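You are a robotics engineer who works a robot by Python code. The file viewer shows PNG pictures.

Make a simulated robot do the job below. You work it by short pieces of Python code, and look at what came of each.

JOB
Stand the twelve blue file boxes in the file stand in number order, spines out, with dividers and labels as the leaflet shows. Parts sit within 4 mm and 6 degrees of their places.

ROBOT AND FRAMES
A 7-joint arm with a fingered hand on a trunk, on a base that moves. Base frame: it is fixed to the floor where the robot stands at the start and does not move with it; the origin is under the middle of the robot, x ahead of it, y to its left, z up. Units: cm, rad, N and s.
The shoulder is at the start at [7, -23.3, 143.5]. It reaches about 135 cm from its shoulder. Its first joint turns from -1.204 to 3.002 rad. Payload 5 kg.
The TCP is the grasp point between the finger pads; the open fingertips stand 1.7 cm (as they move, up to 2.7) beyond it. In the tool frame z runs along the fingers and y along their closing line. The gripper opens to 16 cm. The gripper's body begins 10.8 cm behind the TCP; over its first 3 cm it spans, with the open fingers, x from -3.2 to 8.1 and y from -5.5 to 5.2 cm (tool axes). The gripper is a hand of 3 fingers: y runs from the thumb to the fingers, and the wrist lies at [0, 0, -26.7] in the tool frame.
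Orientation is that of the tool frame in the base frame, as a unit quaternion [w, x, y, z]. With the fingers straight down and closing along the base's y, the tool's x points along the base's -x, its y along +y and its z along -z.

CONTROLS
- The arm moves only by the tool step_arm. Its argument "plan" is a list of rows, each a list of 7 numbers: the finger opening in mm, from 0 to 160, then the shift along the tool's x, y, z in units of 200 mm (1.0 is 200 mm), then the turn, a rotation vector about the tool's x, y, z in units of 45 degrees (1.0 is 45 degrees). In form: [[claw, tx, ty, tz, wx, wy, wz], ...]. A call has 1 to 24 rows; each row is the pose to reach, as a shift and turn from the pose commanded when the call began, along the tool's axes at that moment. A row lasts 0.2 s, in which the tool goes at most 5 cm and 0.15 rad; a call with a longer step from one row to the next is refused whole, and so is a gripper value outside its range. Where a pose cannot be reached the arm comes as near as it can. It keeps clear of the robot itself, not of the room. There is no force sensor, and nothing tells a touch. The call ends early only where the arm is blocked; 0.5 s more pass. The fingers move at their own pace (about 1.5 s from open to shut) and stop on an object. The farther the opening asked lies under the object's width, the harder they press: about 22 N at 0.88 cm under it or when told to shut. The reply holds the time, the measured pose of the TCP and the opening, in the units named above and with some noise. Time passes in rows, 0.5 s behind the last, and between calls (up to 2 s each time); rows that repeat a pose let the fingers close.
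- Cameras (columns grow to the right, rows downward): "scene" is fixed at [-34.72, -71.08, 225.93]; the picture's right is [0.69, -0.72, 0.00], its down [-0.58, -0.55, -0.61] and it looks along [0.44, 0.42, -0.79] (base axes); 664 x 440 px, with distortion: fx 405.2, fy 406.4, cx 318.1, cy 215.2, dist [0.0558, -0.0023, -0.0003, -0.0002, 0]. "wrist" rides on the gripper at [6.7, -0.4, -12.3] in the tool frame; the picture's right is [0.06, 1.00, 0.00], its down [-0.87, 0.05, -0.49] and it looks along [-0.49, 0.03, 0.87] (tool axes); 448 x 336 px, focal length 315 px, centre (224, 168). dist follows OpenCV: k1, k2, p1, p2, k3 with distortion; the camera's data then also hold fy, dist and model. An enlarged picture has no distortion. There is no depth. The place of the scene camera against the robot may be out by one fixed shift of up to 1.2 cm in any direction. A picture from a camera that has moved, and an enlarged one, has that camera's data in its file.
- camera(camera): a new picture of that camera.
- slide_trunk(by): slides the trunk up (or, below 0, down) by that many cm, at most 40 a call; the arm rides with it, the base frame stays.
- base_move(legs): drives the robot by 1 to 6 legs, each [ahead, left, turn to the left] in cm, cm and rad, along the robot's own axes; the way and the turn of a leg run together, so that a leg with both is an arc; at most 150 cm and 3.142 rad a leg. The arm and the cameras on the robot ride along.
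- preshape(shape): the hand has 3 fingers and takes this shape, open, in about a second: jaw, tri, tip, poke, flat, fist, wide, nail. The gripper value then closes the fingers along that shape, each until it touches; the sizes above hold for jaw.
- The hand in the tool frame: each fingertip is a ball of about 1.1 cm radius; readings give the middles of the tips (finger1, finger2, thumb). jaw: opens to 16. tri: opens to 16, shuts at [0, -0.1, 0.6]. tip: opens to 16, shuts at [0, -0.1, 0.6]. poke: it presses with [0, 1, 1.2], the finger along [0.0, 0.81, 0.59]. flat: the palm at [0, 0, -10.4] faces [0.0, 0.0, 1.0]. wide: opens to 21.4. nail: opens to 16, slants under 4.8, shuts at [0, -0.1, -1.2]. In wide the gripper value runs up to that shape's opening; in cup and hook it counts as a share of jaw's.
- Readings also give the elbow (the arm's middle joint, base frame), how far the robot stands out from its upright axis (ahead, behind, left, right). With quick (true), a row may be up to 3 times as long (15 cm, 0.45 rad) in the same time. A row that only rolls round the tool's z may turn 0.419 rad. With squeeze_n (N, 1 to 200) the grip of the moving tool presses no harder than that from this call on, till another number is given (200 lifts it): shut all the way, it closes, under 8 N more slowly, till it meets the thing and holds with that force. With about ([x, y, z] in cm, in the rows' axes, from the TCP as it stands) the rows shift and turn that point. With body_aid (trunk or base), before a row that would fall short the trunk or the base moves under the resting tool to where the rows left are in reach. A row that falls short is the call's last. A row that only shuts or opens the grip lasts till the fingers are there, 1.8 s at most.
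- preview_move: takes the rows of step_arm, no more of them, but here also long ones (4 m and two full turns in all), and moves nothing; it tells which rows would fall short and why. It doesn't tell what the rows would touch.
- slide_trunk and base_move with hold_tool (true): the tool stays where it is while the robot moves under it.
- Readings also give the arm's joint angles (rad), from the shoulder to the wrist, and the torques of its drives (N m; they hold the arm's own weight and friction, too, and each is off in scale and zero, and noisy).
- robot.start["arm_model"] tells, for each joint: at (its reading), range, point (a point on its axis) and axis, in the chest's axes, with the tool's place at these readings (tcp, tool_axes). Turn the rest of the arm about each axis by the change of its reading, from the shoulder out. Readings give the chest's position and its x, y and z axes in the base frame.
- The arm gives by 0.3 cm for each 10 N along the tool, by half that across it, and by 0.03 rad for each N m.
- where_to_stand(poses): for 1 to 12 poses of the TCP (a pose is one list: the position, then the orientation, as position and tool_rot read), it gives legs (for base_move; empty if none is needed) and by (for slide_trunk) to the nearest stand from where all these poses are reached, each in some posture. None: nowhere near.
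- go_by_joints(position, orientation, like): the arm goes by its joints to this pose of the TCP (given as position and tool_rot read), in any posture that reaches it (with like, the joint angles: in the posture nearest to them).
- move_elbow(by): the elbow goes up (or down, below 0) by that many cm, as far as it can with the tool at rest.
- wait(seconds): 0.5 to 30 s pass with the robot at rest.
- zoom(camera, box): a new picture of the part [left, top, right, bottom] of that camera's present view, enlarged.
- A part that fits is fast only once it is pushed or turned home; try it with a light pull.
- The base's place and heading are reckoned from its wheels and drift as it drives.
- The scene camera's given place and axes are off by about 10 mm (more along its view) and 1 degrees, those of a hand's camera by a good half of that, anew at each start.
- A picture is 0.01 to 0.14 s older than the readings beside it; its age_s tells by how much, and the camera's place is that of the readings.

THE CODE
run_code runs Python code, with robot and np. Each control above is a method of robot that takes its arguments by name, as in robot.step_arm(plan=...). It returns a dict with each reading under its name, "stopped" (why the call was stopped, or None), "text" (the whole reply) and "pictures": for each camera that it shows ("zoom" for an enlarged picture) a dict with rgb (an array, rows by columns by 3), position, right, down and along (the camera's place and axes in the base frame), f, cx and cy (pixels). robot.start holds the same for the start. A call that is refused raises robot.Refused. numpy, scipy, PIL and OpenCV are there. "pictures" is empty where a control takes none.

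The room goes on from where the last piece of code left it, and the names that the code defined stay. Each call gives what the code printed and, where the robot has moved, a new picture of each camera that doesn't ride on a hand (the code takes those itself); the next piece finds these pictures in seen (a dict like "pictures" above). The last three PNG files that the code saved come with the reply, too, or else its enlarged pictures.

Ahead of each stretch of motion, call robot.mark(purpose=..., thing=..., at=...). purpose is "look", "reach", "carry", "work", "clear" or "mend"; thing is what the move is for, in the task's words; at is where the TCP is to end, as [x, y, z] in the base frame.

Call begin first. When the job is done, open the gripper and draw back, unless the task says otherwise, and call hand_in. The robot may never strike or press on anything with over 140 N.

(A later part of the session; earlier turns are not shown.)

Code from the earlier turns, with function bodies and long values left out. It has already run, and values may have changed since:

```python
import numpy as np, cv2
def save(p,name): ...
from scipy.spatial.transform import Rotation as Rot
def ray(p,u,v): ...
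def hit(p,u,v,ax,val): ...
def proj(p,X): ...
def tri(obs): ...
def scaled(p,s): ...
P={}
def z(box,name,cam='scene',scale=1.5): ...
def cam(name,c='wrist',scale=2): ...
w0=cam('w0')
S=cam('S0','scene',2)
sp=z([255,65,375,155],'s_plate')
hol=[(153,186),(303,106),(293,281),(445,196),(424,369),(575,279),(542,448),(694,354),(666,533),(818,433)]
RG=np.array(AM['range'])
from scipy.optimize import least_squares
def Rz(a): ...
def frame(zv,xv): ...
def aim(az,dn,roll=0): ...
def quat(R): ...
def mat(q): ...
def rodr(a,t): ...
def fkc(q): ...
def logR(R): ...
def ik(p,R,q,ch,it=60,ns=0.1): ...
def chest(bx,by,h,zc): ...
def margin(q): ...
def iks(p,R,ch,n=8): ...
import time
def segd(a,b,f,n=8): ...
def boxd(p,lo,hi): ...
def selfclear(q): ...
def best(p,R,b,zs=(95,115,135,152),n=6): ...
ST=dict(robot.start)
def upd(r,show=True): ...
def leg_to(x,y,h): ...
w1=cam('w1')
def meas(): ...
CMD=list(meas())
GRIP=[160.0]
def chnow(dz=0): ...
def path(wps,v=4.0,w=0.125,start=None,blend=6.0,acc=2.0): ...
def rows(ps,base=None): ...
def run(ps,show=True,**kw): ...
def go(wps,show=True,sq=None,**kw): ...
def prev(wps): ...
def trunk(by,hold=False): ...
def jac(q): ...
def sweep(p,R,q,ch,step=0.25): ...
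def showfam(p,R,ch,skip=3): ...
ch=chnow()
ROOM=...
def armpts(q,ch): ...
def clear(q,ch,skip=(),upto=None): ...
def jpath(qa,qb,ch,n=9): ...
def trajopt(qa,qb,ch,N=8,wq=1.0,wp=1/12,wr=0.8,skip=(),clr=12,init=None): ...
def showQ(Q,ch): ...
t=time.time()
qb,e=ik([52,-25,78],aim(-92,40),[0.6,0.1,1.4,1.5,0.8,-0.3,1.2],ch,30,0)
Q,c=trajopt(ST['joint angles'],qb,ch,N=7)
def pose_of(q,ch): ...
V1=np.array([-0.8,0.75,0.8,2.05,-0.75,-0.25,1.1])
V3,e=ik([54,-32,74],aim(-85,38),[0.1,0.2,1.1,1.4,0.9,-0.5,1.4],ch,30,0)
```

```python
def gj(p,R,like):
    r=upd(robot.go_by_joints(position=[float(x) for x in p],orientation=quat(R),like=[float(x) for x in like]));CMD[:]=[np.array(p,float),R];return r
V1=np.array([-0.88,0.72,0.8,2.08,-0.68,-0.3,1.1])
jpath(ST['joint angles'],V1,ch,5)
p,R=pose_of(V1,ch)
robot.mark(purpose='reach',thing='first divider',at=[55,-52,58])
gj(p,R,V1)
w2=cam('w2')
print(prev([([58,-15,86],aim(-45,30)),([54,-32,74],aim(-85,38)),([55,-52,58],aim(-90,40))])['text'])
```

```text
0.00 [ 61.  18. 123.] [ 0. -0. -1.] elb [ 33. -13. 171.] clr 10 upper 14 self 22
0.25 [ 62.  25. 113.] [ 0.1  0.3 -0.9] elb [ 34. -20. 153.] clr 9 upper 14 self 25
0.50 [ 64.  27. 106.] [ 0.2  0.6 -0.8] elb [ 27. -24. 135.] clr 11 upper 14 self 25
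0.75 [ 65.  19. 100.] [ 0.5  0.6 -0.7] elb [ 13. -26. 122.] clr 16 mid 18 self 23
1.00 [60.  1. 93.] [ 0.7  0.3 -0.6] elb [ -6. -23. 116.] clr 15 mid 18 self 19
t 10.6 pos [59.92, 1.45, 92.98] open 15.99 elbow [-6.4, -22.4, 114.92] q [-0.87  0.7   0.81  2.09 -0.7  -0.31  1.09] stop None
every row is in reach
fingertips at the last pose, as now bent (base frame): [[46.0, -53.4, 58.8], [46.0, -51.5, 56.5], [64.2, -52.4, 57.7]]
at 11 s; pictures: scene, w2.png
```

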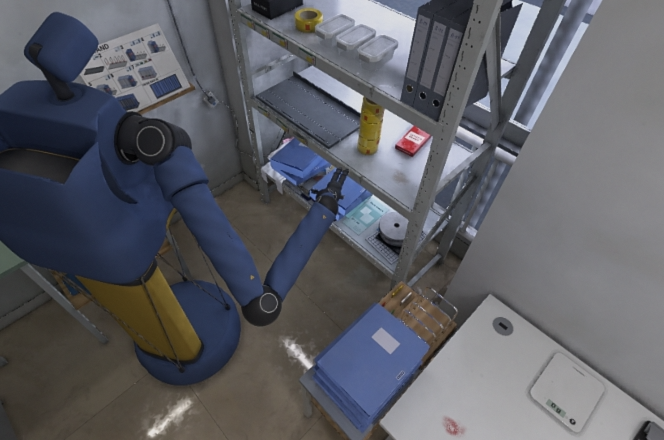

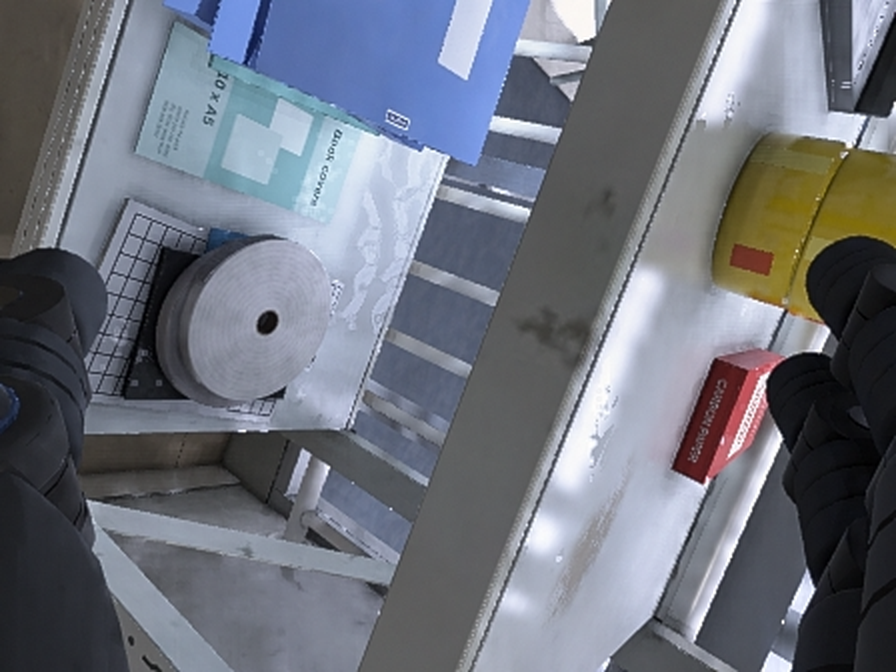

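```python
hs=z([305,155,365,225],'s_hand2'); 
def tips():
    p,R=meas();return p+np.array(ST['fingertips'])@R.T
HS=[(hs,tips(),meas())];print(proj(hs,tips()),proj(w2,tips()))
S1=cam('S1','scene',2)
go([([55,-8,90],aim(-40,30),100),([50,-18,82],aim(-88,30),50)])
w3=cam('w3')
```

```text
[[634.74  75.77]
 [698.82  93.14]
 [568.89 461.75]] [[869.86 269.5 ]
 [819.18 382.99]
 [ 48.27 287.82]]
t 16.7 pos [54.89, -9.3, 89.42] open 8.08 elbow [-8.76, 18.73, 88.72] q [-0.29 -0.02  0.64  2.16  0.72 -0.87  1.43] stop stopped in row 9: the arm was blocked; the commanded pose is now the measured one
STOP stopped in row 9: the arm was blocked; the commanded pose is now the measured one off [4.89 8.7  7.42] [-0.02  0.    0.78]
time_s: 16.7
position: [54.89, -9.3, 89.42]
tool_rot: [0.193, 0.802, -0.317, 0.469]
opening: 8.08
shape: jaw
fingertips: [[1.44, 5.0, 0.58], [-1.51, 4.99, 0.62], [-0.06, -5.25, 0.5]]
joint angles: [-0.286, -0.024, 0.644, 2.161, 0.723, -0.869, 1.433]
joint torques: [3.3, -0.93, 2.21, 17.41, -0.42, 1.61, -0.18]
elbow: [-8.76, 18.73, 88.72]
joints allow a turn about the tool's z of: [0.0, -4.887]
trunk travel left (down, up): [-82.5, 11.5]
robot x, y, heading: [-14.54, 42.92, 0.479]
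stands out: [45.1, 28.0, 28.0, 82.8]
chest position: [-14.25, 42.42, 143.48]
chest axes: [[0.889, 0.458, -0.0005], [-0.458, 0.889, 0.0039], [0.0023, -0.0032, 1.0]]
stopped in row 9: the arm was blocked; the commanded pose is now the measured one
at 17 s; pictures: scene, s_hand2.png, S1.png, w3.png
```

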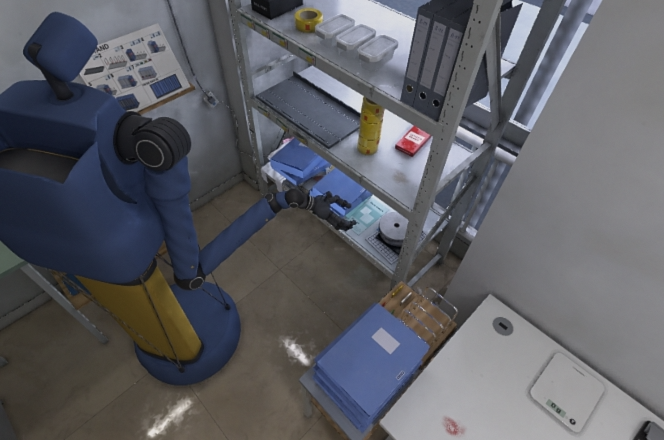

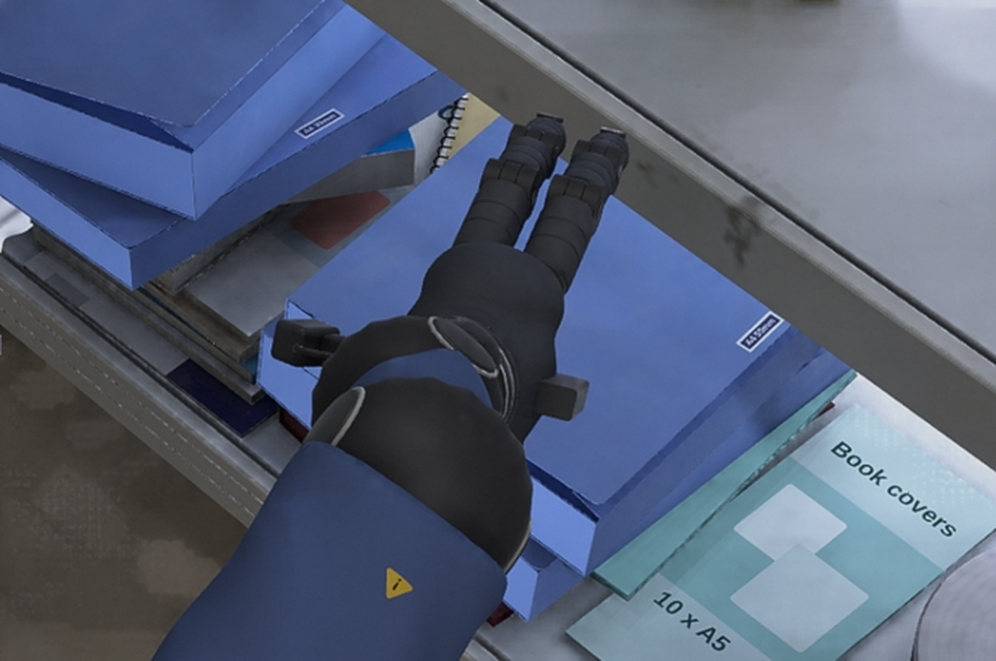

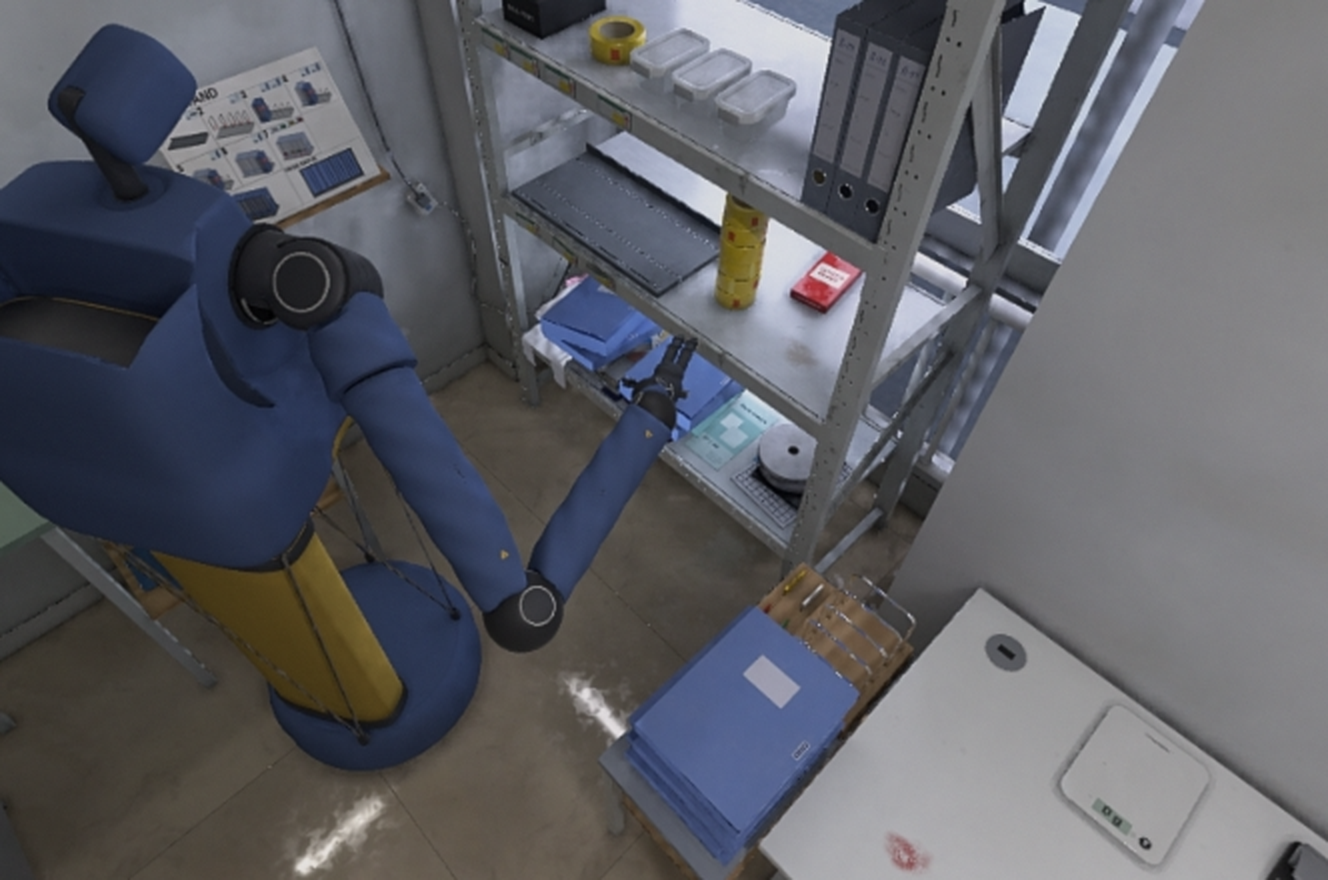

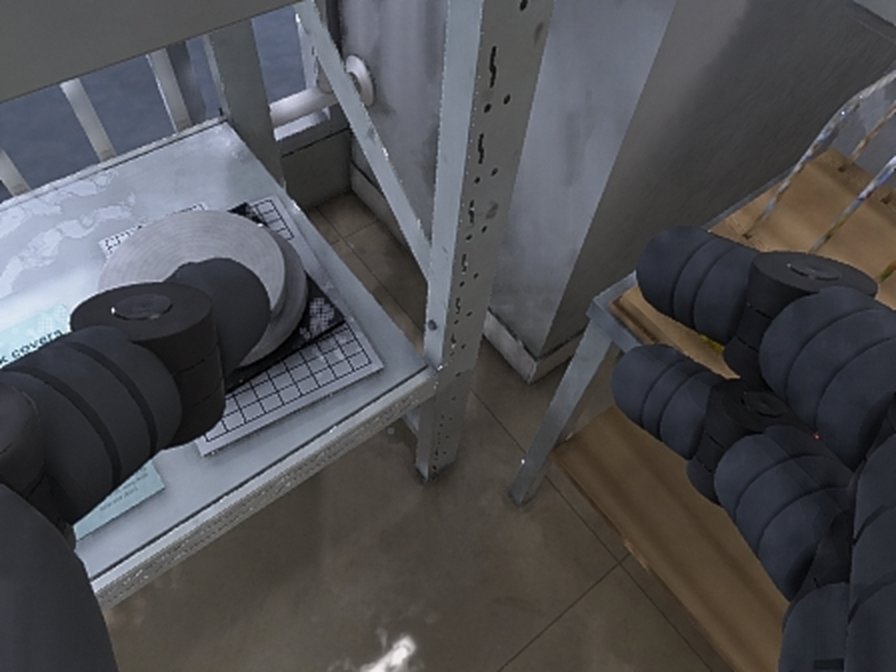

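```python
def sim(ps,q=None,ch=None,W=None):
    q=np.array(ST['joint angles'] if q is None else q,float);ch=ch or chnow();out=[]
    for p,R,*_ in ps:
        q,e=ik(p,R,q,ch,12,0);out.append((q,e))
    return out
p1,R1=pose_of(V1,ch)
GRIP[0]=80.0
ps=path([([55,-8,90],aim(-40,30),100),([50,-18,82],aim(-88,30),50)],start=(p1,R1))
for (q,e),x in zip(sim(ps,[-0.87,0.7,0.81,2.09,-0.7,-0.31,1.09]),ps): print(x[0].round(0),q.round(2),'%.2f self %.1f'%(e,selfclear(q)),fkc(q)[2][3].round(0))
q=np.array(ST['joint angles']);print(q,selfclear(q),fkc(q)[2][3],pose_of(q,chnow())[0])
z([130,215,260,350],'a')
```

```text
[60.  1. 93.] [-0.85  0.7   0.8   2.08 -0.69 -0.31  1.1 ] 0.00 self 18.3 [-23. -61. -29.]
[60.  1. 93.] [-0.84  0.65  0.8   2.08 -0.66 -0.32  1.13] 0.00 self 17.6 [-24. -59. -30.]
[59.  0. 93.] [-0.82  0.59  0.79  2.09 -0.62 -0.34  1.17] 0.00 self 16.5 [-24. -56. -32.]
[59. -0. 92.] [-0.8   0.53  0.79  2.1  -0.57 -0.36  1.2 ] 0.00 self 15.4 [-25. -53. -35.]
[59. -1. 92.] [-0.77  0.47  0.79  2.11 -0.53 -0.38  1.24] 0.00 self 14.3 [-25. -51. -37.]
[59. -1. 92.] [-0.75  0.42  0.78  2.11 -0.48 -0.41  1.27] 0.00 self 13.1 [-25. -48. -38.]
[58. -2. 92.] [-0.72  0.36  0.78  2.12 -0.44 -0.43  1.3 ] 0.00 self 12.0 [-25. -45. -40.]
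[58. -2. 92.] [-0.69  0.31  0.78  2.13 -0.39 -0.46  1.33] 0.00 self 10.9 [-25. -42. -42.]
[58. -3. 92.] [-0.66  0.25  0.78  2.14 -0.34 -0.49  1.36] 0.00 self 9.7 [-24. -39. -44.]
[58. -3. 92.] [-0.63  0.2   0.77  2.15 -0.29 -0.52  1.39] 0.00 self 8.6 [-23. -37. -45.]
[57. -3. 91.] [-0.59  0.15  0.77  2.15 -0.24 -0.55  1.41] 0.00 self 7.5 [-22. -34. -47.]
[57. -4. 91.] [-0.56  0.1   0.78  2.16 -0.19 -0.59  1.43] 0.00 self 6.5 [-20. -31. -48.]
[57. -4. 91.] [-0.52  0.06  0.78  2.16 -0.13 -0.63  1.45] 0.00 self 5.5 [-19. -29. -50.]
[57. -5. 91.] [-0.48  0.02  0.78  2.17 -0.07 -0.66  1.46] 0.00 self 4.5 [-17. -26. -51.]
[56. -5. 91.] [-0.43 -0.02  0.79  2.17 -0.01 -0.7   1.47] 0.00 self 3.6 [-14. -24. -52.]
[56. -6. 91.] [-0.39 -0.06  0.79  2.18  0.07 -0.74  1.47] 0.00 self 2.8 [-12. -22. -53.]
[56. -6. 90.] [-0.34 -0.09  0.8   2.18  0.14 -0.77  1.46] 0.00 self 1.9 [ -9. -20. -54.]
[56. -7. 90.] [-0.28 -0.12  0.81  2.18  0.23 -0.81  1.45] 0.00 self 1.1 [ -6. -19. -54.]
[55. -8. 90.] [-0.23 -0.15  0.82  2.18  0.33 -0.84  1.42] 0.00 self 0.5 [ -3. -17. -55.]
[55. -8. 90.] [-0.17 -0.17  0.83  2.17  0.46 -0.84  1.36] 0.00 self -0.1 [  0. -16. -55.]
[54. -9. 89.] [-0.1  -0.19  0.84  2.14  0.61 -0.82  1.28] 0.00 self -0.5 [  4. -15. -56.]
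[ 54. -11.  88.] [-0.04 -0.19  0.85  2.1   0.75 -0.76  1.2 ] 0.00 self -0.8 [  7. -15. -56.]
[ 53. -12.  87.] [ 0.02 -0.19  0.86  2.05  0.87 -0.68  1.15] 0.00 self -0.7 [ 10. -15. -55.]
[ 52. -14.  85.] [ 0.08 -0.19  0.89  2.    0.97 -0.61  1.13] 0.00 self -0.5 [ 13. -15. -55.]
[ 51. -15.  84.] [ 0.13 -0.17  0.91  1.94  1.05 -0.54  1.13] 0.00 self -0.0 [ 16. -16. -55.]
[ 51. -17.  83.] [ 0.18 -0.15  0.94  1.87  1.13 -0.47  1.15] 0.00 self 0.7 [ 19. -18. -54.]
[ 50. -18.  82.] [ 0.22 -0.12  0.96  1.81  1.18 -0.42  1.17] 0.00 self 1.3 [ 21. -19. -54.]
[ 50. -18.  82.] [ 0.23 -0.12  0.97  1.79  1.2  -0.4   1.18] 0.00 self 1.5 [ 22. -19. -54.]
[-0.29 -0.02  0.64  2.16  0.72 -0.87  1.43] 3.4917243684473327 [ -6.19 -23.73 -54.59] [54.4  -8.98 90.08]
at 17 s; pictures: a.png
```

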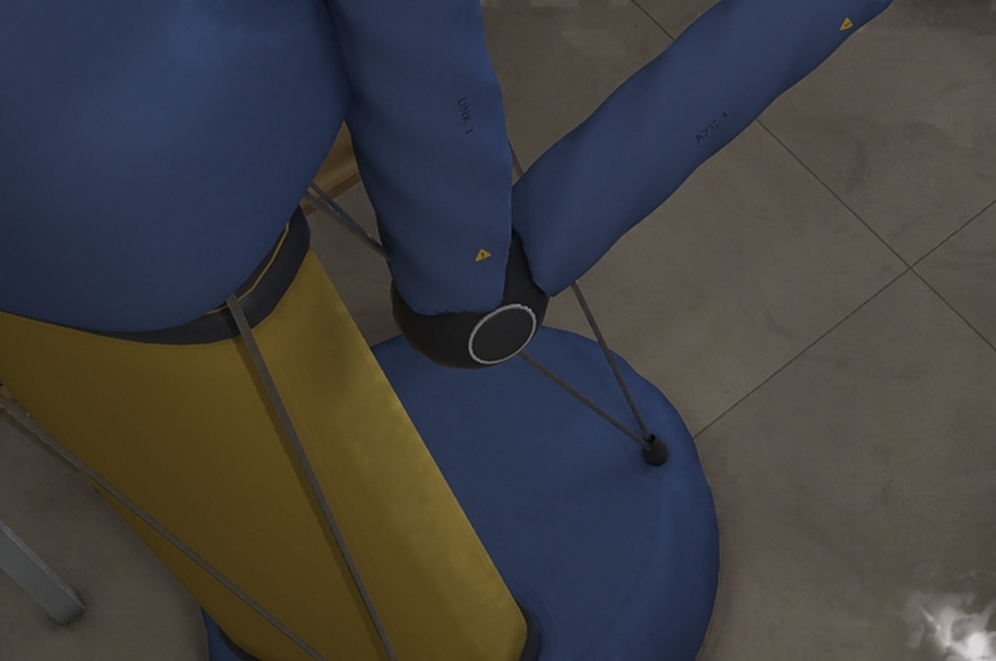

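```python
def check(wps,verbose=False,skip=(),start=None,q=None,ch=None,pv=True,**kw):
    ps=path(wps,start=start,**kw);ch=ch or chnow();S_=sim(ps,q,ch)
    sc=[selfclear(q) for q,e in S_];mg=[margin(q) for q,e in S_];cl=[clear(q,ch,skip,15) for q,e in S_]
    if verbose:
        for i in list(range(0,len(ps),3))+[len(ps)-1]:
            q,e=S_[i];print(i,ps[i][0].round(0),q.round(2),'e %.2f self %.1f'%(e,sc[i]),'elb',(ch[0]+ch[1]@fkc(q)[2][3]).round(0),'clr %.0f %s %d'%cl[i])
    print('rows',len(ps),'min self %.1f'%min(sc),'margin %.2f'%min(mg),'err %.3f'%max(e for q,e in S_),'clr %.0f %s %d'%min(cl),'qend',S_[-1][0].round(2))
    ok=True
    if pv and start is None:
        idx=np.unique(np.linspace(0,len(ps)-1,min(24,len(ps))).round().astype(int))
        t=robot.preview_move(plan=rows([ps[i] for i in idx]))['text'].split('\n')[0];print(t);ok=t.startswith('every')
    return ps,S_[-1][0],ok
print(meas()[1][:,2])
_=check([([57,-24,78],aim(-48,32),60),([54,-36,72],aim(-75,38),45),([55,-52,58],aim(-90,40))],True)
_=check([([56,-26,76],aim(-50,32),60),([52,-34,72],aim(-78,36),45)],True)
```

```text
[ 0.63 -0.61 -0.49]
0 [ 55. -10.  89.] [-0.29 -0.01  0.66  2.13  0.68 -0.87  1.48] e 0.00 self 3.9 elb [-9. 18. 89.] clr 30 mid 14
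3 [ 56. -19.  82.] [-0.31  0.06  0.76  1.94  0.47 -0.82  1.74] e 0.00 self 5.6 elb [-8. 13. 90.] clr 26 mid 14
6 [ 56. -28.  76.] [-0.24  0.13  0.84  1.72  0.52 -0.81  1.8 ] e 0.00 self 7.2 elb [-3. 12. 89.] clr 21 stack 14
9 [ 54. -37.  71.] [-0.11  0.24  0.88  1.44  0.74 -0.83  1.81] e 0.00 self 9.6 elb [ 6.  9. 90.] clr 16 stack 14
12 [ 55. -46.  63.] [ 0.01  0.38  0.95  1.04  0.69 -0.69  1.96] e 0.00 self 12.6 elb [15.  6. 93.] clr 14 stack 14
15 [ 55. -52.  58.] [ 0.13  0.54  0.98  0.61  0.64 -0.53  2.1 ] e 0.00 self 15.8 elb [24.  1. 98.] clr 14 postR 13
15 [ 55. -52.  58.] [ 0.13  0.54  0.98  0.61  0.64 -0.53  2.1 ] e 0.00 self 15.8 elb [24.  1. 98.] clr 14 postR 13
rows 16 min self 3.9 margin 0.39 err 0.000 clr 14 stack 14 qend [ 0.13  0.54  0.98  0.61  0.64 -0.53  2.1 ]
every row is in reach
0 [ 55. -10.  89.] [-0.29 -0.01  0.66  2.13  0.69 -0.87  1.48] e 0.00 self 3.8 elb [-9. 18. 89.] clr 30 mid 14
3 [ 55. -18.  82.] [-0.31  0.05  0.75  1.95  0.51 -0.82  1.71] e 0.00 self 5.3 elb [-8. 14. 89.] clr 27 mid 14
6 [ 55. -26.  76.] [-0.27  0.1   0.83  1.76  0.47 -0.77  1.82] e 0.00 self 6.6 elb [-5. 12. 89.] clr 22 stack 14
9 [ 53. -32.  73.] [-0.15  0.17  0.84  1.58  0.79 -0.8   1.74] e 0.00 self 7.9 elb [ 2. 12. 89.] clr 19 stack 14
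11 [ 52. -34.  72.] [-0.11  0.2   0.84  1.51  0.9  -0.81  1.72] e 0.00 self 8.6 elb [ 5. 12. 89.] clr 18 stack 14
rows 12 min self 3.8 margin 0.38 err 0.000 clr 18 stack 14 qend [-0.11  0.2   0.84  1.51  0.9  -0.81  1.72]
every row is in reach
at 17 s; pictures: scene
```

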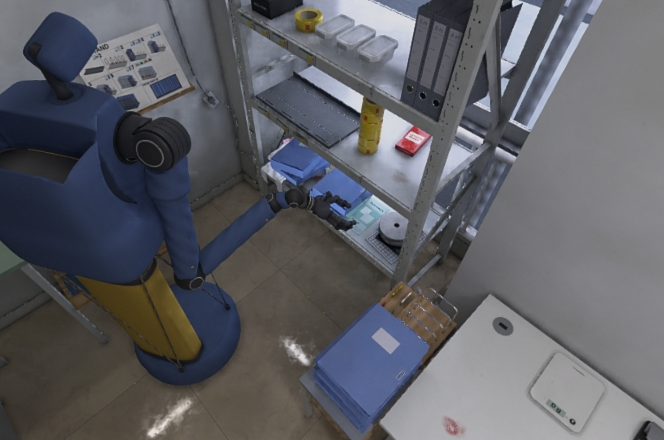

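```python
ps,_,ok=check([([56,-27,76],aim(-50,28),80),([52,-36,71],aim(-80,28),80)])
if ok: run(ps)
w4=cam('w4'); hs=z([340,220,470,330],'s_hand4'); HS.append((hs,tips(),meas()));print(proj(hs,tips()))
```

```text
rows 12 min self 3.8 margin 0.39 err 0.000 clr 18 stack 14 qend [-0.07  0.19  0.86  1.41  0.92 -0.6   1.75]
every row is in reach
t 20.3 pos [ 51.7  -35.87  71.02] err [-0.3   0.13  0.02] [ 0.05  0.11 -0.22] open 7.91 elbow [6.36, 13.28, 88.56] q [-0.08  0.17  0.86  1.45  0.93 -0.6   1.74]
[[437.28 373.  ]
 [414.84 381.02]
 [488.8  271.37]]
at 20 s; pictures: scene, w4.png, s_hand4.png
```

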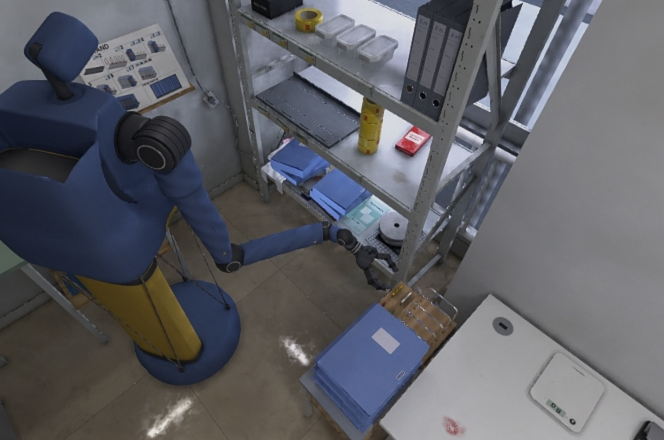

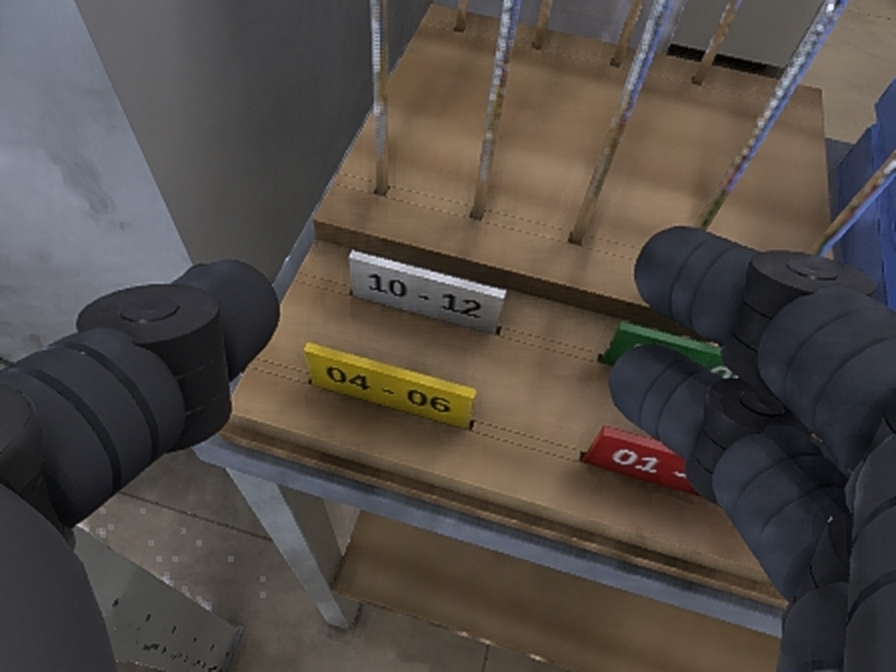

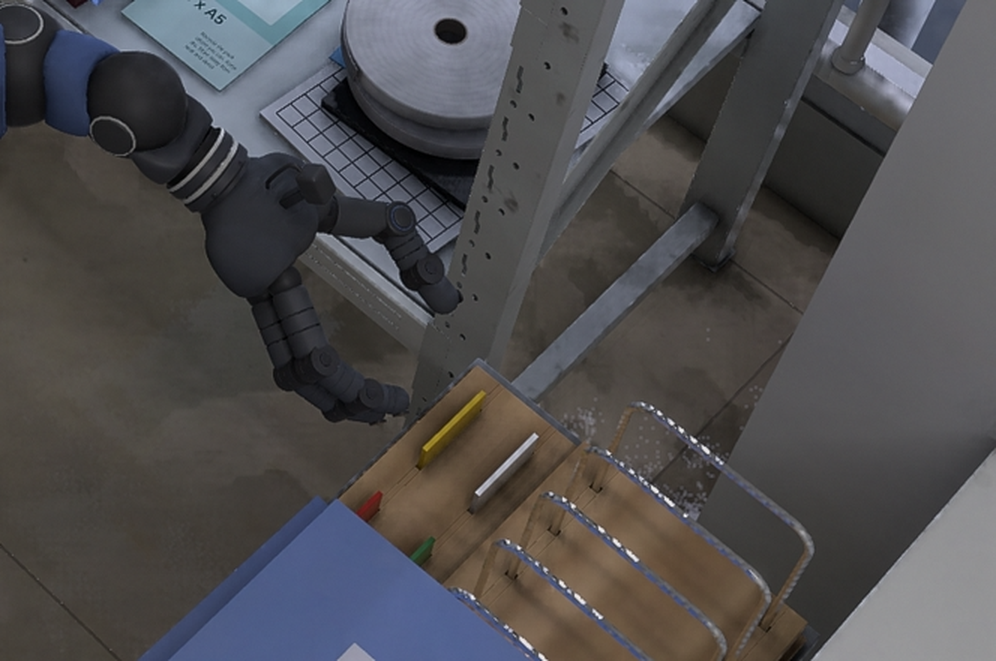

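```python
def mosaic(name,n=3,c='wrist',box=None):
    W,H=(448,336) if c=='wrist' else (664,440)
    x0,y0,x1,y1=box or (0,0,W,H);tiles=[]
    for j in range(n):
        for i in range(n):
            b=[x0+(x1-x0)*i/n,y0+(y1-y0)*j/n,x0+(x1-x0)*(i+1)/n,y0+(y1-y0)*(j+1)/n]
            tiles.append(robot.zoom(camera=c,box=[float(v) for v in b])['pictures']['zoom'])
    t0=tiles[0];h,w=t0['rgb'].shape[:2];f=t0['f'];out=np.zeros((h*n,w*n,3),np.uint8)
    for k,t in enumerate(tiles):
        s=f/t['f'];M=np.array([[s,0,t0['cx']-s*t['cx']],[0,s,t0['cy']-s*t['cy']]])
        im=cv2.warpAffine(np.asarray(t['rgb']).astype(np.uint8),M,(w*n,h*n),flags=cv2.INTER_LINEAR,borderMode=cv2.BORDER_REPLICATE)
        j,i=divmod(k,n);out[j*h:(j+1)*h,i*w:(i+1)*w]=im[j*h:(j+1)*h,i*w:(i+1)*w]
    p={k:np.mean([t[k] for t in tiles],0) for k in ('position','right','down','along')}
    p.update(f=f,cx=t0['cx'],cy=t0['cy'],rgb=out,cam=c,tcp=meas(),tips=tips());P[name]=p;save(p,name+'.png')
    p['spread']=np.std([t['position'] for t in tiles],0),np.std([t['along'] for t in tiles],0)
    return p
t=time.time();m4=mosaic('m4');print(time.time()-t,m4['rgb'].shape,m4['f'],m4['cx'],m4['cy'],m4['spread'][0]*10,m4['spread'][1]*1000)
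p,R=meas();print(R.T@(m4['position']-p),R.T@m4['right']*100,R.T@m4['down']*100,R.T@m4['along']*100)
print(proj(m4,tips()))
```

```text
6.5204713344573975 (1008, 1344, 3) 944.5 672.0 504.0 [0. 0. 0.] [0. 0. 0.]
[  6.6   -0.41 -12.14] [ 6.48 99.79  0.16] [-86.85   5.72 -49.25] [-49.16   3.06  87.03]
[[1020.81  402.62]
 [ 974.41  569.88]
 [ 323.66  458.13]]
at 20 s; pictures: m4.png
```

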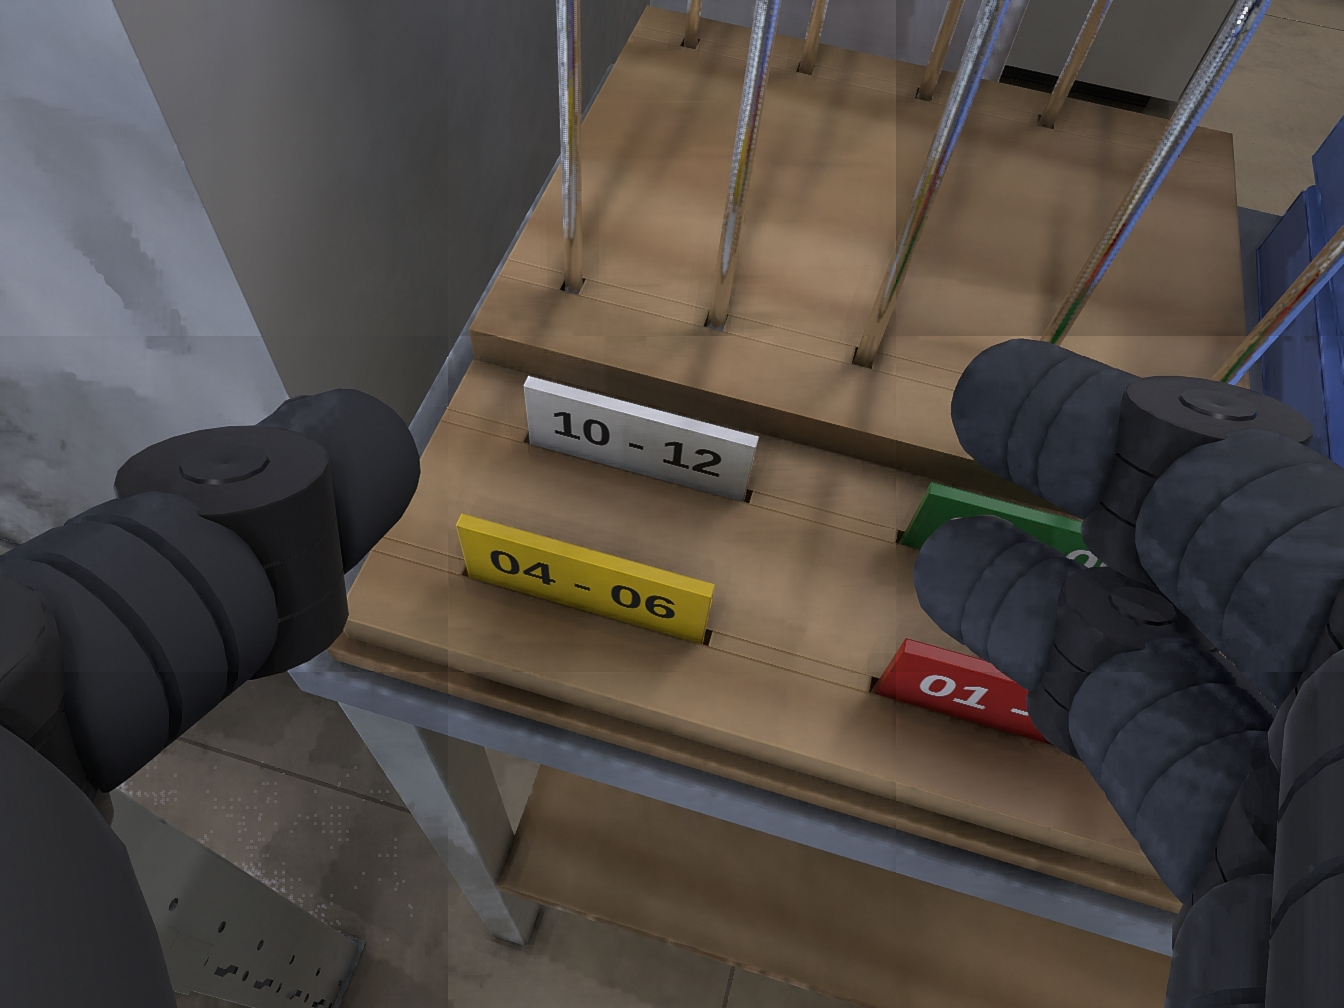

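```python
s=P['s_parts'];h4=P['s_hand4'];h2=P['s_hand2'];sl=P['s_low'];wl=P['w1_low'];wpz=P['w1_plate']
for k in ('w0','w1','w2','w3','w4','w1_low','w1_plate'):P[k]['cam']='wrist'
OBS={
'D1n':[(m4,573,287),(s,488,235)],'D2n':[(m4,716,321),(s,427,298)],'D3n':[(m4,864,357),(s,365,361)],
'D1f':[(m4,691,43),(s,738,438)],'D2f':[(m4,806,68),(s,676,507)],'D3f':[(m4,925,94),(s,614,577)],
'wL':[(m4,527,380),(s,401,155),(w0,571,92)],'wR':[(m4,756,440),(s,313,242),(w0,583,22)],
'yL':[(m4,459,521),(s,323,93),(w0,616,96)],'yR':[(m4,713,590),(s,235,176),(w0,628,28)],
'hFL':[(m4,648,6),(s,798,431)],'hNL':[(m4,471,329),(s,466,167)],
'roll':[(w2,267,321),(h4,451,31)],'matL':[(w2,128,198),(w3,203,456),(w1,252,90),(h4,260,113)],
'book':[(w2,135,152),(w1,282,103),(w3,165,488),(h4,220,90)],
'legfoot':[(m4,527,944),(w3,521,505)],
'stoolc':[(w3,594,297),(s,317,44),(w0,624,135)],
'h5f':[(wpz,163,231),(sp,666,533)],'h5b':[(wpz,69,348),(sp,818,433)],'h4f':[(wpz,290,300),(sp,542,448)],'h4b':[(wpz,189,404),(sp,694,354)],
'h3f':[(wpz,402,361),(sp,424,369)],'h3b':[(wpz,296,454),(sp,575,279)],'h2f':[(wpz,518,424),(sp,293,281)],'h1f':[(wpz,635,488),(sp,153,186)],
'bRr':[(wl,81,83),(sl,666,512),(w2,245,68)],'bRl':[(wl,320,220),(sl,469,373)],'bLl':[(wl,614,383),(sl,212,205)],'bLr':[(wl,400,320),(sl,409,277)],
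'carb':[(w2,705,484),(S1,826,312)],
}
FIX=[(h2,HS[0][1][0],545,137),(h2,HS[0][1][1],606,152),(h4,HS[1][1][0],393,399),(h4,HS[1][1][2],443,297)]
FIXW=[(m4,m4['tips'][0],1029,412),(m4,m4['tips'][1],982,582),(m4,m4['tips'][2],342,463)]
def camR(p): return np.stack([p['right'],p['down'],p['along']],1)
def corr(p,x):
    q=dict(p);R=camR(p);q['position']=np.array(p['position'])+R@x[:3];R=R@Rot.from_rotvec(x[3:6]).as_matrix()
    q['right'],q['down'],q['along']=R.T;return q
def isw(p): return p.get('cam')=='wrist'
def ba(OBS,FIX,x0=None,verbose=True):
    names=list(OBS)
    X0=np.array([tri(OBS[n])[0] if not n.startswith('h') or n[1] in 'FN' else hit(*OBS[n][0],2,86) for n in names])
    def cp(p,x):
        q=corr(p,x[:6] if isw(p) else x[6:12])
        if p is w0:
            Rr=Rz(x[14]);q['position']=Rr@q['position']+[x[12],x[13],0]
            for k in('right','down','along'):q[k]=Rr@q[k]
        return q
    def res(x):
        X=x[15:].reshape(-1,3);r=[]
        for n,Xi in zip(names,X):
            for p,u,v in OBS[n]:
                r+=list((proj(cp(p,x),Xi)[0]-[u,v])/(p['f']*(0.003 if isw(p) else 0.0008)))
        for p,Xi,u,v in FIX: r+=list((proj(cp(p,x),Xi)[0]-[u,v])/(p['f']*(0.007 if isw(p) else 0.0015)))
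        r+=list(x[:15]/np.array([.35,.35,.5,.006,.006,.006,.8,.8,1.2,.012,.012,.012,1,1,.02]))
        return np.array(r)
    o=least_squares(res,np.r_[np.zeros(15),X0.ravel()],loss='soft_l1',x_scale=np.r_[[.3]*3,[.005]*3,[1]*3,[.01]*3,1,1,.01,np.ones(X0.size)])
    x=o.x;r=res(x);i=0
    for n,Xi in zip(names,x[15:].reshape(-1,3)):
        k=2*len(OBS[n]);print(n,Xi,np.abs(r[i:i+k]).max().round(1));i+=k
    print(r[i:].round(1));print('wrist',x[:3],np.degrees(x[3:6]),'scene',x[6:9],np.degrees(x[9:12]),'w0',x[12:14],np.degrees(x[14]))
    return x[:6],x[6:12],dict(zip(names,x[15:].reshape(-1,3)))
CW,CS,PTS=ba(OBS,FIX+FIXW)
```

```text
D1n [ 57.6  -50.82  59.48] 0.1
D2n [ 52.6  -50.44  59.55] 0.0
D3n [ 47.61 -50.03  59.65] 0.2
D1f [ 56.43 -65.92  59.55] 0.4
D2f [ 51.41 -65.51  59.57] 0.0
D3f [ 46.39 -65.12  59.59] 0.1
wL [ 57.5  -45.22  61.13] 0.3
wR [ 50.58 -44.72  61.07] 0.6
yL [ 57.88 -40.19  61.07] 0.4
yR [ 50.96 -39.71  61.06] 1.3
hFL [ 58.71 -67.93  59.63] 0.2
hNL [ 60.17 -47.91  59.7 ] 0.8
roll [ 96.59 -13.31  44.28] 0.6
matL [81.18 -3.55 38.11] 0.9
book [80.7   0.92 38.19] 0.3
legfoot [ 59.48 -37.47   1.14] 0.2
stoolc [ 63.01 -37.28  56.05] 0.8
h5f [87.03 24.54 92.33] 0.0
h5b [101.96  23.39  92.33] 0.0
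h4f [87.78 36.31 92.61] 0.0
h4b [102.85  35.27  92.38] 0.0
h3f [89.19 48.63 92.03] 0.3
h3b [102.63  46.29  93.43] 0.1
h2f [90.86 63.33 91.35] 0.1
h1f [91.52 78.61 92.08] 0.4
bRr [79.45 10.44 53.83] 1.2
bRl [79.18 34.63 55.07] 0.1
bLl [78.68 69.09 55.23] 0.4
bLr [82.98 45.84 57.46] 0.2
carb [101.42  -9.97  92.87] 5.2
[-0.6  0.3 -0.1  0.4  0.1  0.2 -0.4  0.1  0.  -0.2  0.  -0.9 -0.5  0.5 -0.7 -0.2 -0.3  0.3  0.9  0.3 -0.2 -0.1 -1.1  1.4  1.8  2.1  0.2  0.3 -1.6]
wrist [-0.26 -0.09 -0.13] [0.11 0.3  0.09] scene [-0.19 -0.05 -1.29] [0.94 1.23 1.42] w0 [0.17 0.31] -1.781400044050432
at 20 s; pictures: none, as the robot has not moved
```

```python
def C(p): return corr(p,CW if isw(p) else CS)
def hitp(p,u,v,p0,n):
    o,d=ray(C(p),u,v);n=np.array(n,float);return o+d*((np.array(p0)-o)@n)/(d@n)
def hz(p,u,v,zz): return hitp(p,u,v,[0,0,zz],[0,0,1])
YAW=np.radians(-4.4);ex=Rz(YAW)[:,0];ey=Rz(YAW)[:,1]
for nm,pts_ in [('D1n',[(545,113),(600,140),(700,215),(780,285),(804,320),(530,140)]),('D2n',[(480,178),(540,210),(700,338),(738,395)]),('D3n',[(415,245),(550,335),(672,460)])]:
    print(nm,[hitp(s,u,v,PTS[nm],ex).round(1).tolist() for u,v in pts_])
ss=P['s_stack']
for zz in (82,84,86,88):
    c=np.array([hz(ss,u,v,zz) for u,v in [(254,318),(537,38),(773,240),(493,553)]]);print(zz,c[:,:2].round(1).tolist(),np.linalg.norm(c-np.roll(c,1,0),axis=1))
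print('stool',hz(ss,169,390,56),hz(s,815,440,56),'leg',hz(ss,212,560,0))
pf=hz(sp,598,600,92.3);print('plate FR',pf,'BL',hz(sp,336,78,92.3),hitp(sp,336,47,hz(sp,336,78,92.3),ex),'low',hitp(sp,598,616,pf,ex))
for u,v in [(478,20),(875,245),(868,272),(828,425),(824,447),(660,302),(505,195)]:print((u,v),hitp(S1,u,v,pf-ex*1.5,ex))
print('post feet',hz(w3,430,478,0),hz(S1,532,403,0),'wall',hz(w3,532,381,0),'desk',[hz(S1,980,588,h) for h in (72,75,78)],hz(S1,760,845,75))
print('tape',hz(S1,737,297,90.8),'green',hz(S,200,447,75),hz(S,200,275,75),hz(S,210,683,0),'wall',hz(S1,430,385,0))
for u,v in [(258,343),(324,384),(380,428),(450,472),(499,510),(573,557),(186,290)]:print(hz(sp,u,v,92.3))
for u,v in hol:print('hole',hz(sp,u,v,92.3))
```

```text
D1n [[57.6, -51.0, 72.6], [57.4, -53.9, 73.8], [56.9, -59.4, 74.1], [56.6, -64.0, 73.7], [56.5, -65.7, 72.5], [57.6, -50.8, 69.7]]
D2n [[52.6, -50.5, 72.6], [52.3, -53.7, 73.8], [51.7, -62.6, 74.0], [51.5, -65.3, 72.1]]
D3n [[47.6, -50.2, 72.6], [47.0, -57.5, 74.3], [46.5, -64.7, 72.5]]
82 [[0.5, -39.4], [33.4, -41.6], [31.9, -65.5], [-0.5, -62.9]] [23.53 33.07 24.   32.53]
84 [[-0.0, -39.9], [32.5, -42.0], [31.0, -65.6], [-1.0, -63.1]] [23.21 32.61 23.67 32.08]
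86 [[-0.5, -40.3], [31.5, -42.4], [30.0, -65.7], [-1.5, -63.2]] [22.88 32.16 23.34 31.63]
88 [[-1.0, -40.8], [30.6, -42.8], [29.1, -65.8], [-2.0, -63.3]] [22.56 31.7  23.01 31.18]
stool [ -2.72 -32.3   56.  ] [ 60.93 -68.75  56.  ] leg [ -2.03 -35.47   0.  ]
plate FR [79.02 23.62 92.3 ] BL [110.55  77.88  92.3 ] [110.54  77.69  95.08] low [79.01 23.58 90.92]
(478, 20) [ 81.97  81.62 137.53]
(875, 245) [ 73.51 -28.33 138.29]
(868, 272) [ 73.5  -28.51 132.56]
(828, 425) [ 73.41 -29.62  91.04]
(824, 447) [ 73.37 -30.2   83.81]
(660, 302) [77.34 21.35 92.34]
(505, 195) [81.96 81.5  91.22]
post feet [ 72.85 -29.59   0.  ] [82.65 84.84  0.  ] wall [ 74.38 -55.82  -0.  ] desk [array([ 72.88, -71.58,  72.  ]), array([ 70.78, -71.58,  75.  ]), array([ 68.69, -71.57,  78.  ])] [  2.   -66.33  75.  ]
tape [92.57  9.47 90.8 ] green [-16.67  80.38  75.  ] [ 14.71 134.19  75.  ] [-49.06  77.04   0.  ] wall [ 63.45 119.3    0.  ]
[83.17 59.19 92.3 ]
[83.02 52.51 92.3 ]
[82.17 46.29 92.3 ]
[81.98 39.54 92.3 ]
[81.3  34.43 92.3 ]
[81.08 27.61 92.3 ]
[84.03 67.38 92.3 ]
hole [91.22 78.28 92.3 ]
hole [106.14  77.16  92.3 ]
hole [89.96 62.36 92.3 ]
hole [104.92  61.15  92.3 ]
hole [88.92 48.42 92.3 ]
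hole [103.81  47.28  92.3 ]
hole [88.06 36.54 92.3 ]
hole [102.93  35.32  92.3 ]
hole [87.04 24.55 92.3 ]
hole [101.99  23.4   92.3 ]
at 20 s; pictures: none, as the robot has not moved
```

```python
p,R=m4['tcp']
for u,v,xx in [(225,465,1.25),(1218,403,2.7),(1142,603,-0.3)]:
    print(R.T@(hitp(m4,u,v,p+R[:,0]*xx,R[:,0])-p))
p,R=HS[1][2]
for nm,u,v,xx in [('th j2',400,217,1.2),('th j3',430,268,1.2),('f j2',323,361,2.7),('f j3',371,392,2.7),('cam',315,183,7.5),('ring',215,160,3)]:
    print(nm,R.T@(hitp(h4,u,v,p+R[:,0]*xx,R[:,0])-p))
p,R=HS[0][2]
for nm,u,v in [('left blk',303,343),('right blk',563,397),('right blk out',588,385)]:
    print(nm,R.T@(hitp(h2,u,v,p,R[:,1])-p))
# room model in the stand's turned frame (origin = plate front right corner, z from floor)
O=np.array([79.02,23.62,0]);RS=Rz(YAW)
def toS(p): return RS.T@(np.array(p,float)-O)
def frS(p): return O+RS@np.array(p,float)
for k in ('D1n','D1f','stoolc','bRr','bRl','bLl','bLr','h5f','h5b'):print(k,toS(PTS[k]))
for nm,p in [('postR',[72.85,-29.59,0]),('postL',[82.65,84.84,0]),('stack',[32.5,-42,84]),('stack',[0,-39.9,84]),('stack',[31,-65.6,84]),('desk',[70.8,-71.6,75]),('desk',[2,-66.3,75]),('tape',[92.57,9.47,91]),('green',[-16.7,80.4,75]),('green',[14.7,134,75]),('wall',[74.4,-55.8,0]),('stool',[-2.7,-32.3,56]),('robot',[-14.5,42.9,0])]:print(nm,toS(p))
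```

```text
[ 1.25 -5.62 -2.14]
[ 2.7   6.13 -1.88]
[-0.3   6.22 -1.73]
th j2 [ 1.2 -7.2 -5.9]
th j3 [ 1.2  -5.6  -1.95]
f j2 [ 2.7   7.2  -5.73]
f j3 [ 2.7   6.51 -1.59]
cam [  7.5   -0.31 -14.53]
ring [  3.     0.86 -20.21]
left blk [  6.9    0.   -16.42]
right blk [ -4.17  -0.   -13.47]
right blk out [-4.5   0.   -8.97]
D1n [-15.64 -75.86  59.48]
D1f [-15.65 -91.01  59.55]
stoolc [-11.29 -61.95  56.05]
bRr [  1.44 -13.11  53.83]
bRl [-0.69 10.99 55.07]
bLl [-3.83 45.31 55.23]
bLr [ 2.24 22.46 57.46]
h5f [ 7.92  1.54 92.33]
h5b [22.89  1.53 92.33]
postR [ -2.07 -53.53   0.  ]
postL [-1.08 61.32  0.  ]
stack [-41.35 -69.    84.  ]
stack [-73.91 -69.4   84.  ]
stack [-41.03 -92.64  84.  ]
desk [ -0.89 -95.57  75.  ]
desk [-69.89 -95.56  75.  ]
tape [ 14.6  -13.07  91.  ]
green [-99.79  49.27  75.  ]
green [-72.6  105.12  75.  ]
wall [  1.49 -79.54   0.  ]
stool [-77.19 -62.02  56.  ]
robot [-94.72  12.05   0.  ]
at 20 s; pictures: none, as the robot has not moved
```

```python
ROOM={'upper':([-2,-58,132],[45,66,200]),'mid':([-2,-58,83],[45,66,92.5]),'low':([-2,-58,0],[45,66,38]),'postR':([-3,-58,0],[4,-50,200]),'postL':([-2.5,58,0],[4,66,200]),
 'stool':([-78,-95,0],[-11,-61.5,59]),'stack':([-76,-94,0],[-40,-67,84.5]),'desk':([-71,-200,0],[0,-95,76]),'wall':([0.5,-200,0],[30,-78,250]),'green':([-200,48,0],[-70,110,76]),'ledge':([-85,75,85],[-15,110,140]),'tape':([9,-19,90],[20,-7,122])}
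def clear(q,ch,skip=(),upto=None):
    return min((boxd(toS(p),*b)-r,k,i) for i,(p,r) in enumerate(armpts(q,ch)[:upto]) for k,b in ROOM.items() if k not in skip)
def aS(az,dn=0,roll=0): return RS@aim(az,dn,roll)
def W(p,az,dn=0,roll=0,g=None): return (frS(p),aS(az,dn,roll))+(() if g is None else (g,))
def cyc(b,zc,G,azg,ty,aze,via,verbose=False,seed=[0.2,0.4,1.2,1.2,0.8,-0.2,1.5]):
    ch=chest(*b,zc);q,e=ik(frS(G),aS(azg),seed,ch,40,0.05)
    wps=[W([G[0],G[1],G[2]+4],azg)]+via+[W([7.4,ty,105],aze)]
    print(b,zc,'q0',q.round(2),'e %.2f'%e,end=' ')
    return check(wps,verbose,start=(frS(G),aS(azg)),q=q,ch=ch)
viaL=[W([-20,-60,88],-75),W([-21,-38,101],-55),W([-15,-5,107],-25),W([-8,30,107],-5),W([-8,50,107],5)]
viaR=[W([-30,-64,84],-100),W([-21,-42,100],-65),W([-12,-15,107],-35),W([-5,3,107],-28)]
for b in [(-14.5,42.9,0.479),(-26,42,0.479)]:
  for zc in (105,120,135):
    cyc(b,zc,[-15.6,-75.3,70],-85,55.5,5,viaL)
    cyc(b,zc,[-35.4,-75.4,70],-118,1.5,-28,viaR)
```

```text
(-14.5, 42.9, 0.479) 105 q0 [ 0.25  0.36  1.1   1.51  0.93 -0.19  1.23] e 0.00 rows 42 min self -0.0 margin 0.00 err 0.151 clr 4 postL 14 qend [ 0.85 -0.32 -0.13  1.52  0.94 -0.49  0.86]
(-14.5, 42.9, 0.479) 105 q0 [0.44 0.35 1.33 1.53 1.16 0.19 1.08] e 0.00 rows 30 min self 2.6 margin 0.04 err 0.000 clr 7 stool 14 qend [ 0.78 -0.18  0.34  2.01  0.98 -0.47  0.43]
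(-14.5, 42.9, 0.479) 120 q0 [ 0.23  0.32  1.13  1.27  0.88 -0.    1.45] e 0.00 rows 42 min self -5.5 margin 0.00 err 0.013 clr 4 postL 14 qend [ 0.66 -0.33 -0.08  1.5   0.78 -0.33  0.99]
(-14.5, 42.9, 0.479) 120 q0 [0.39 0.32 1.4  1.27 1.17 0.28 1.36] e 0.00 rows 30 min self -2.7 margin 0.03 err 0.000 clr 7 stool 14 qend [ 0.56 -0.25  0.43  1.98  0.76 -0.36  0.69]
(-14.5, 42.9, 0.479) 135 q0 [0.27 0.36 1.2  0.89 0.85 0.26 1.67] e 0.00 rows 42 min self -7.6 margin 0.00 err 0.001 clr 4 postL 14 qend [ 0.54 -0.34 -0.02  1.39  0.64 -0.14  1.12]
(-14.5, 42.9, 0.479) 135 q0 [0.4  0.41 1.52 0.84 1.18 0.47 1.69] e 0.00 rows 30 min self -6.6 margin 0.00 err 0.000 clr 7 stool 14 qend [ 0.4  -0.28  0.49  1.86  0.62 -0.2   0.92]
(-26, 42, 0.479) 105 q0 [ 0.42  0.45  1.01  1.25  0.96 -0.05  1.27] e 0.00 rows 42 min self 2.3 margin 0.05 err 0.000 clr 4 postL 14 qend [ 0.99 -0.28  0.01  1.23  0.76 -0.41  1.  ]
(-26, 42, 0.479) 105 q0 [0.6  0.43 1.27 1.28 1.2  0.36 1.16] e 0.00 rows 30 min self 4.6 margin 0.20 err 0.000 clr 7 stool 14 qend [ 0.87 -0.1   0.38  1.72  0.89 -0.4   0.61]
(-26, 42, 0.479) 120 q0 [0.41 0.44 1.07 0.97 0.92 0.14 1.49] e 0.00 rows 42 min self -1.6 margin 0.01 err 0.000 clr 4 postL 14 qend [ 0.84 -0.31  0.09  1.21  0.64 -0.24  1.07]
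(-26, 42, 0.479) 120 q0 [0.57 0.44 1.38 0.98 1.22 0.47 1.45] e 0.00 rows 30 min self 0.8 margin 0.16 err 0.000 clr 7 stool 14 qend [ 0.69 -0.14  0.44  1.69  0.75 -0.29  0.81]
(-26, 42, 0.479) 135 q0 [0.53 0.57 1.32 0.4  0.82 0.61 1.63] e 0.00 rows 42 min self -5.0 margin 0.00 err 0.003 clr 4 postL 14 qend [ 0.74 -0.31  0.16  1.08  0.53 -0.04  1.16]
(-26, 42, 0.479) 135 q0 [0.64 0.6  1.88 0.5  0.98 1.01 1.55] e 0.00 rows 30 min self -2.9 margin 0.04 err 0.000 clr 7 stool 14 qend [ 0.6  -0.23  0.61  1.59  0.54 -0.1   0.93]
at 20 s; pictures: none, as the robot has not moved
```

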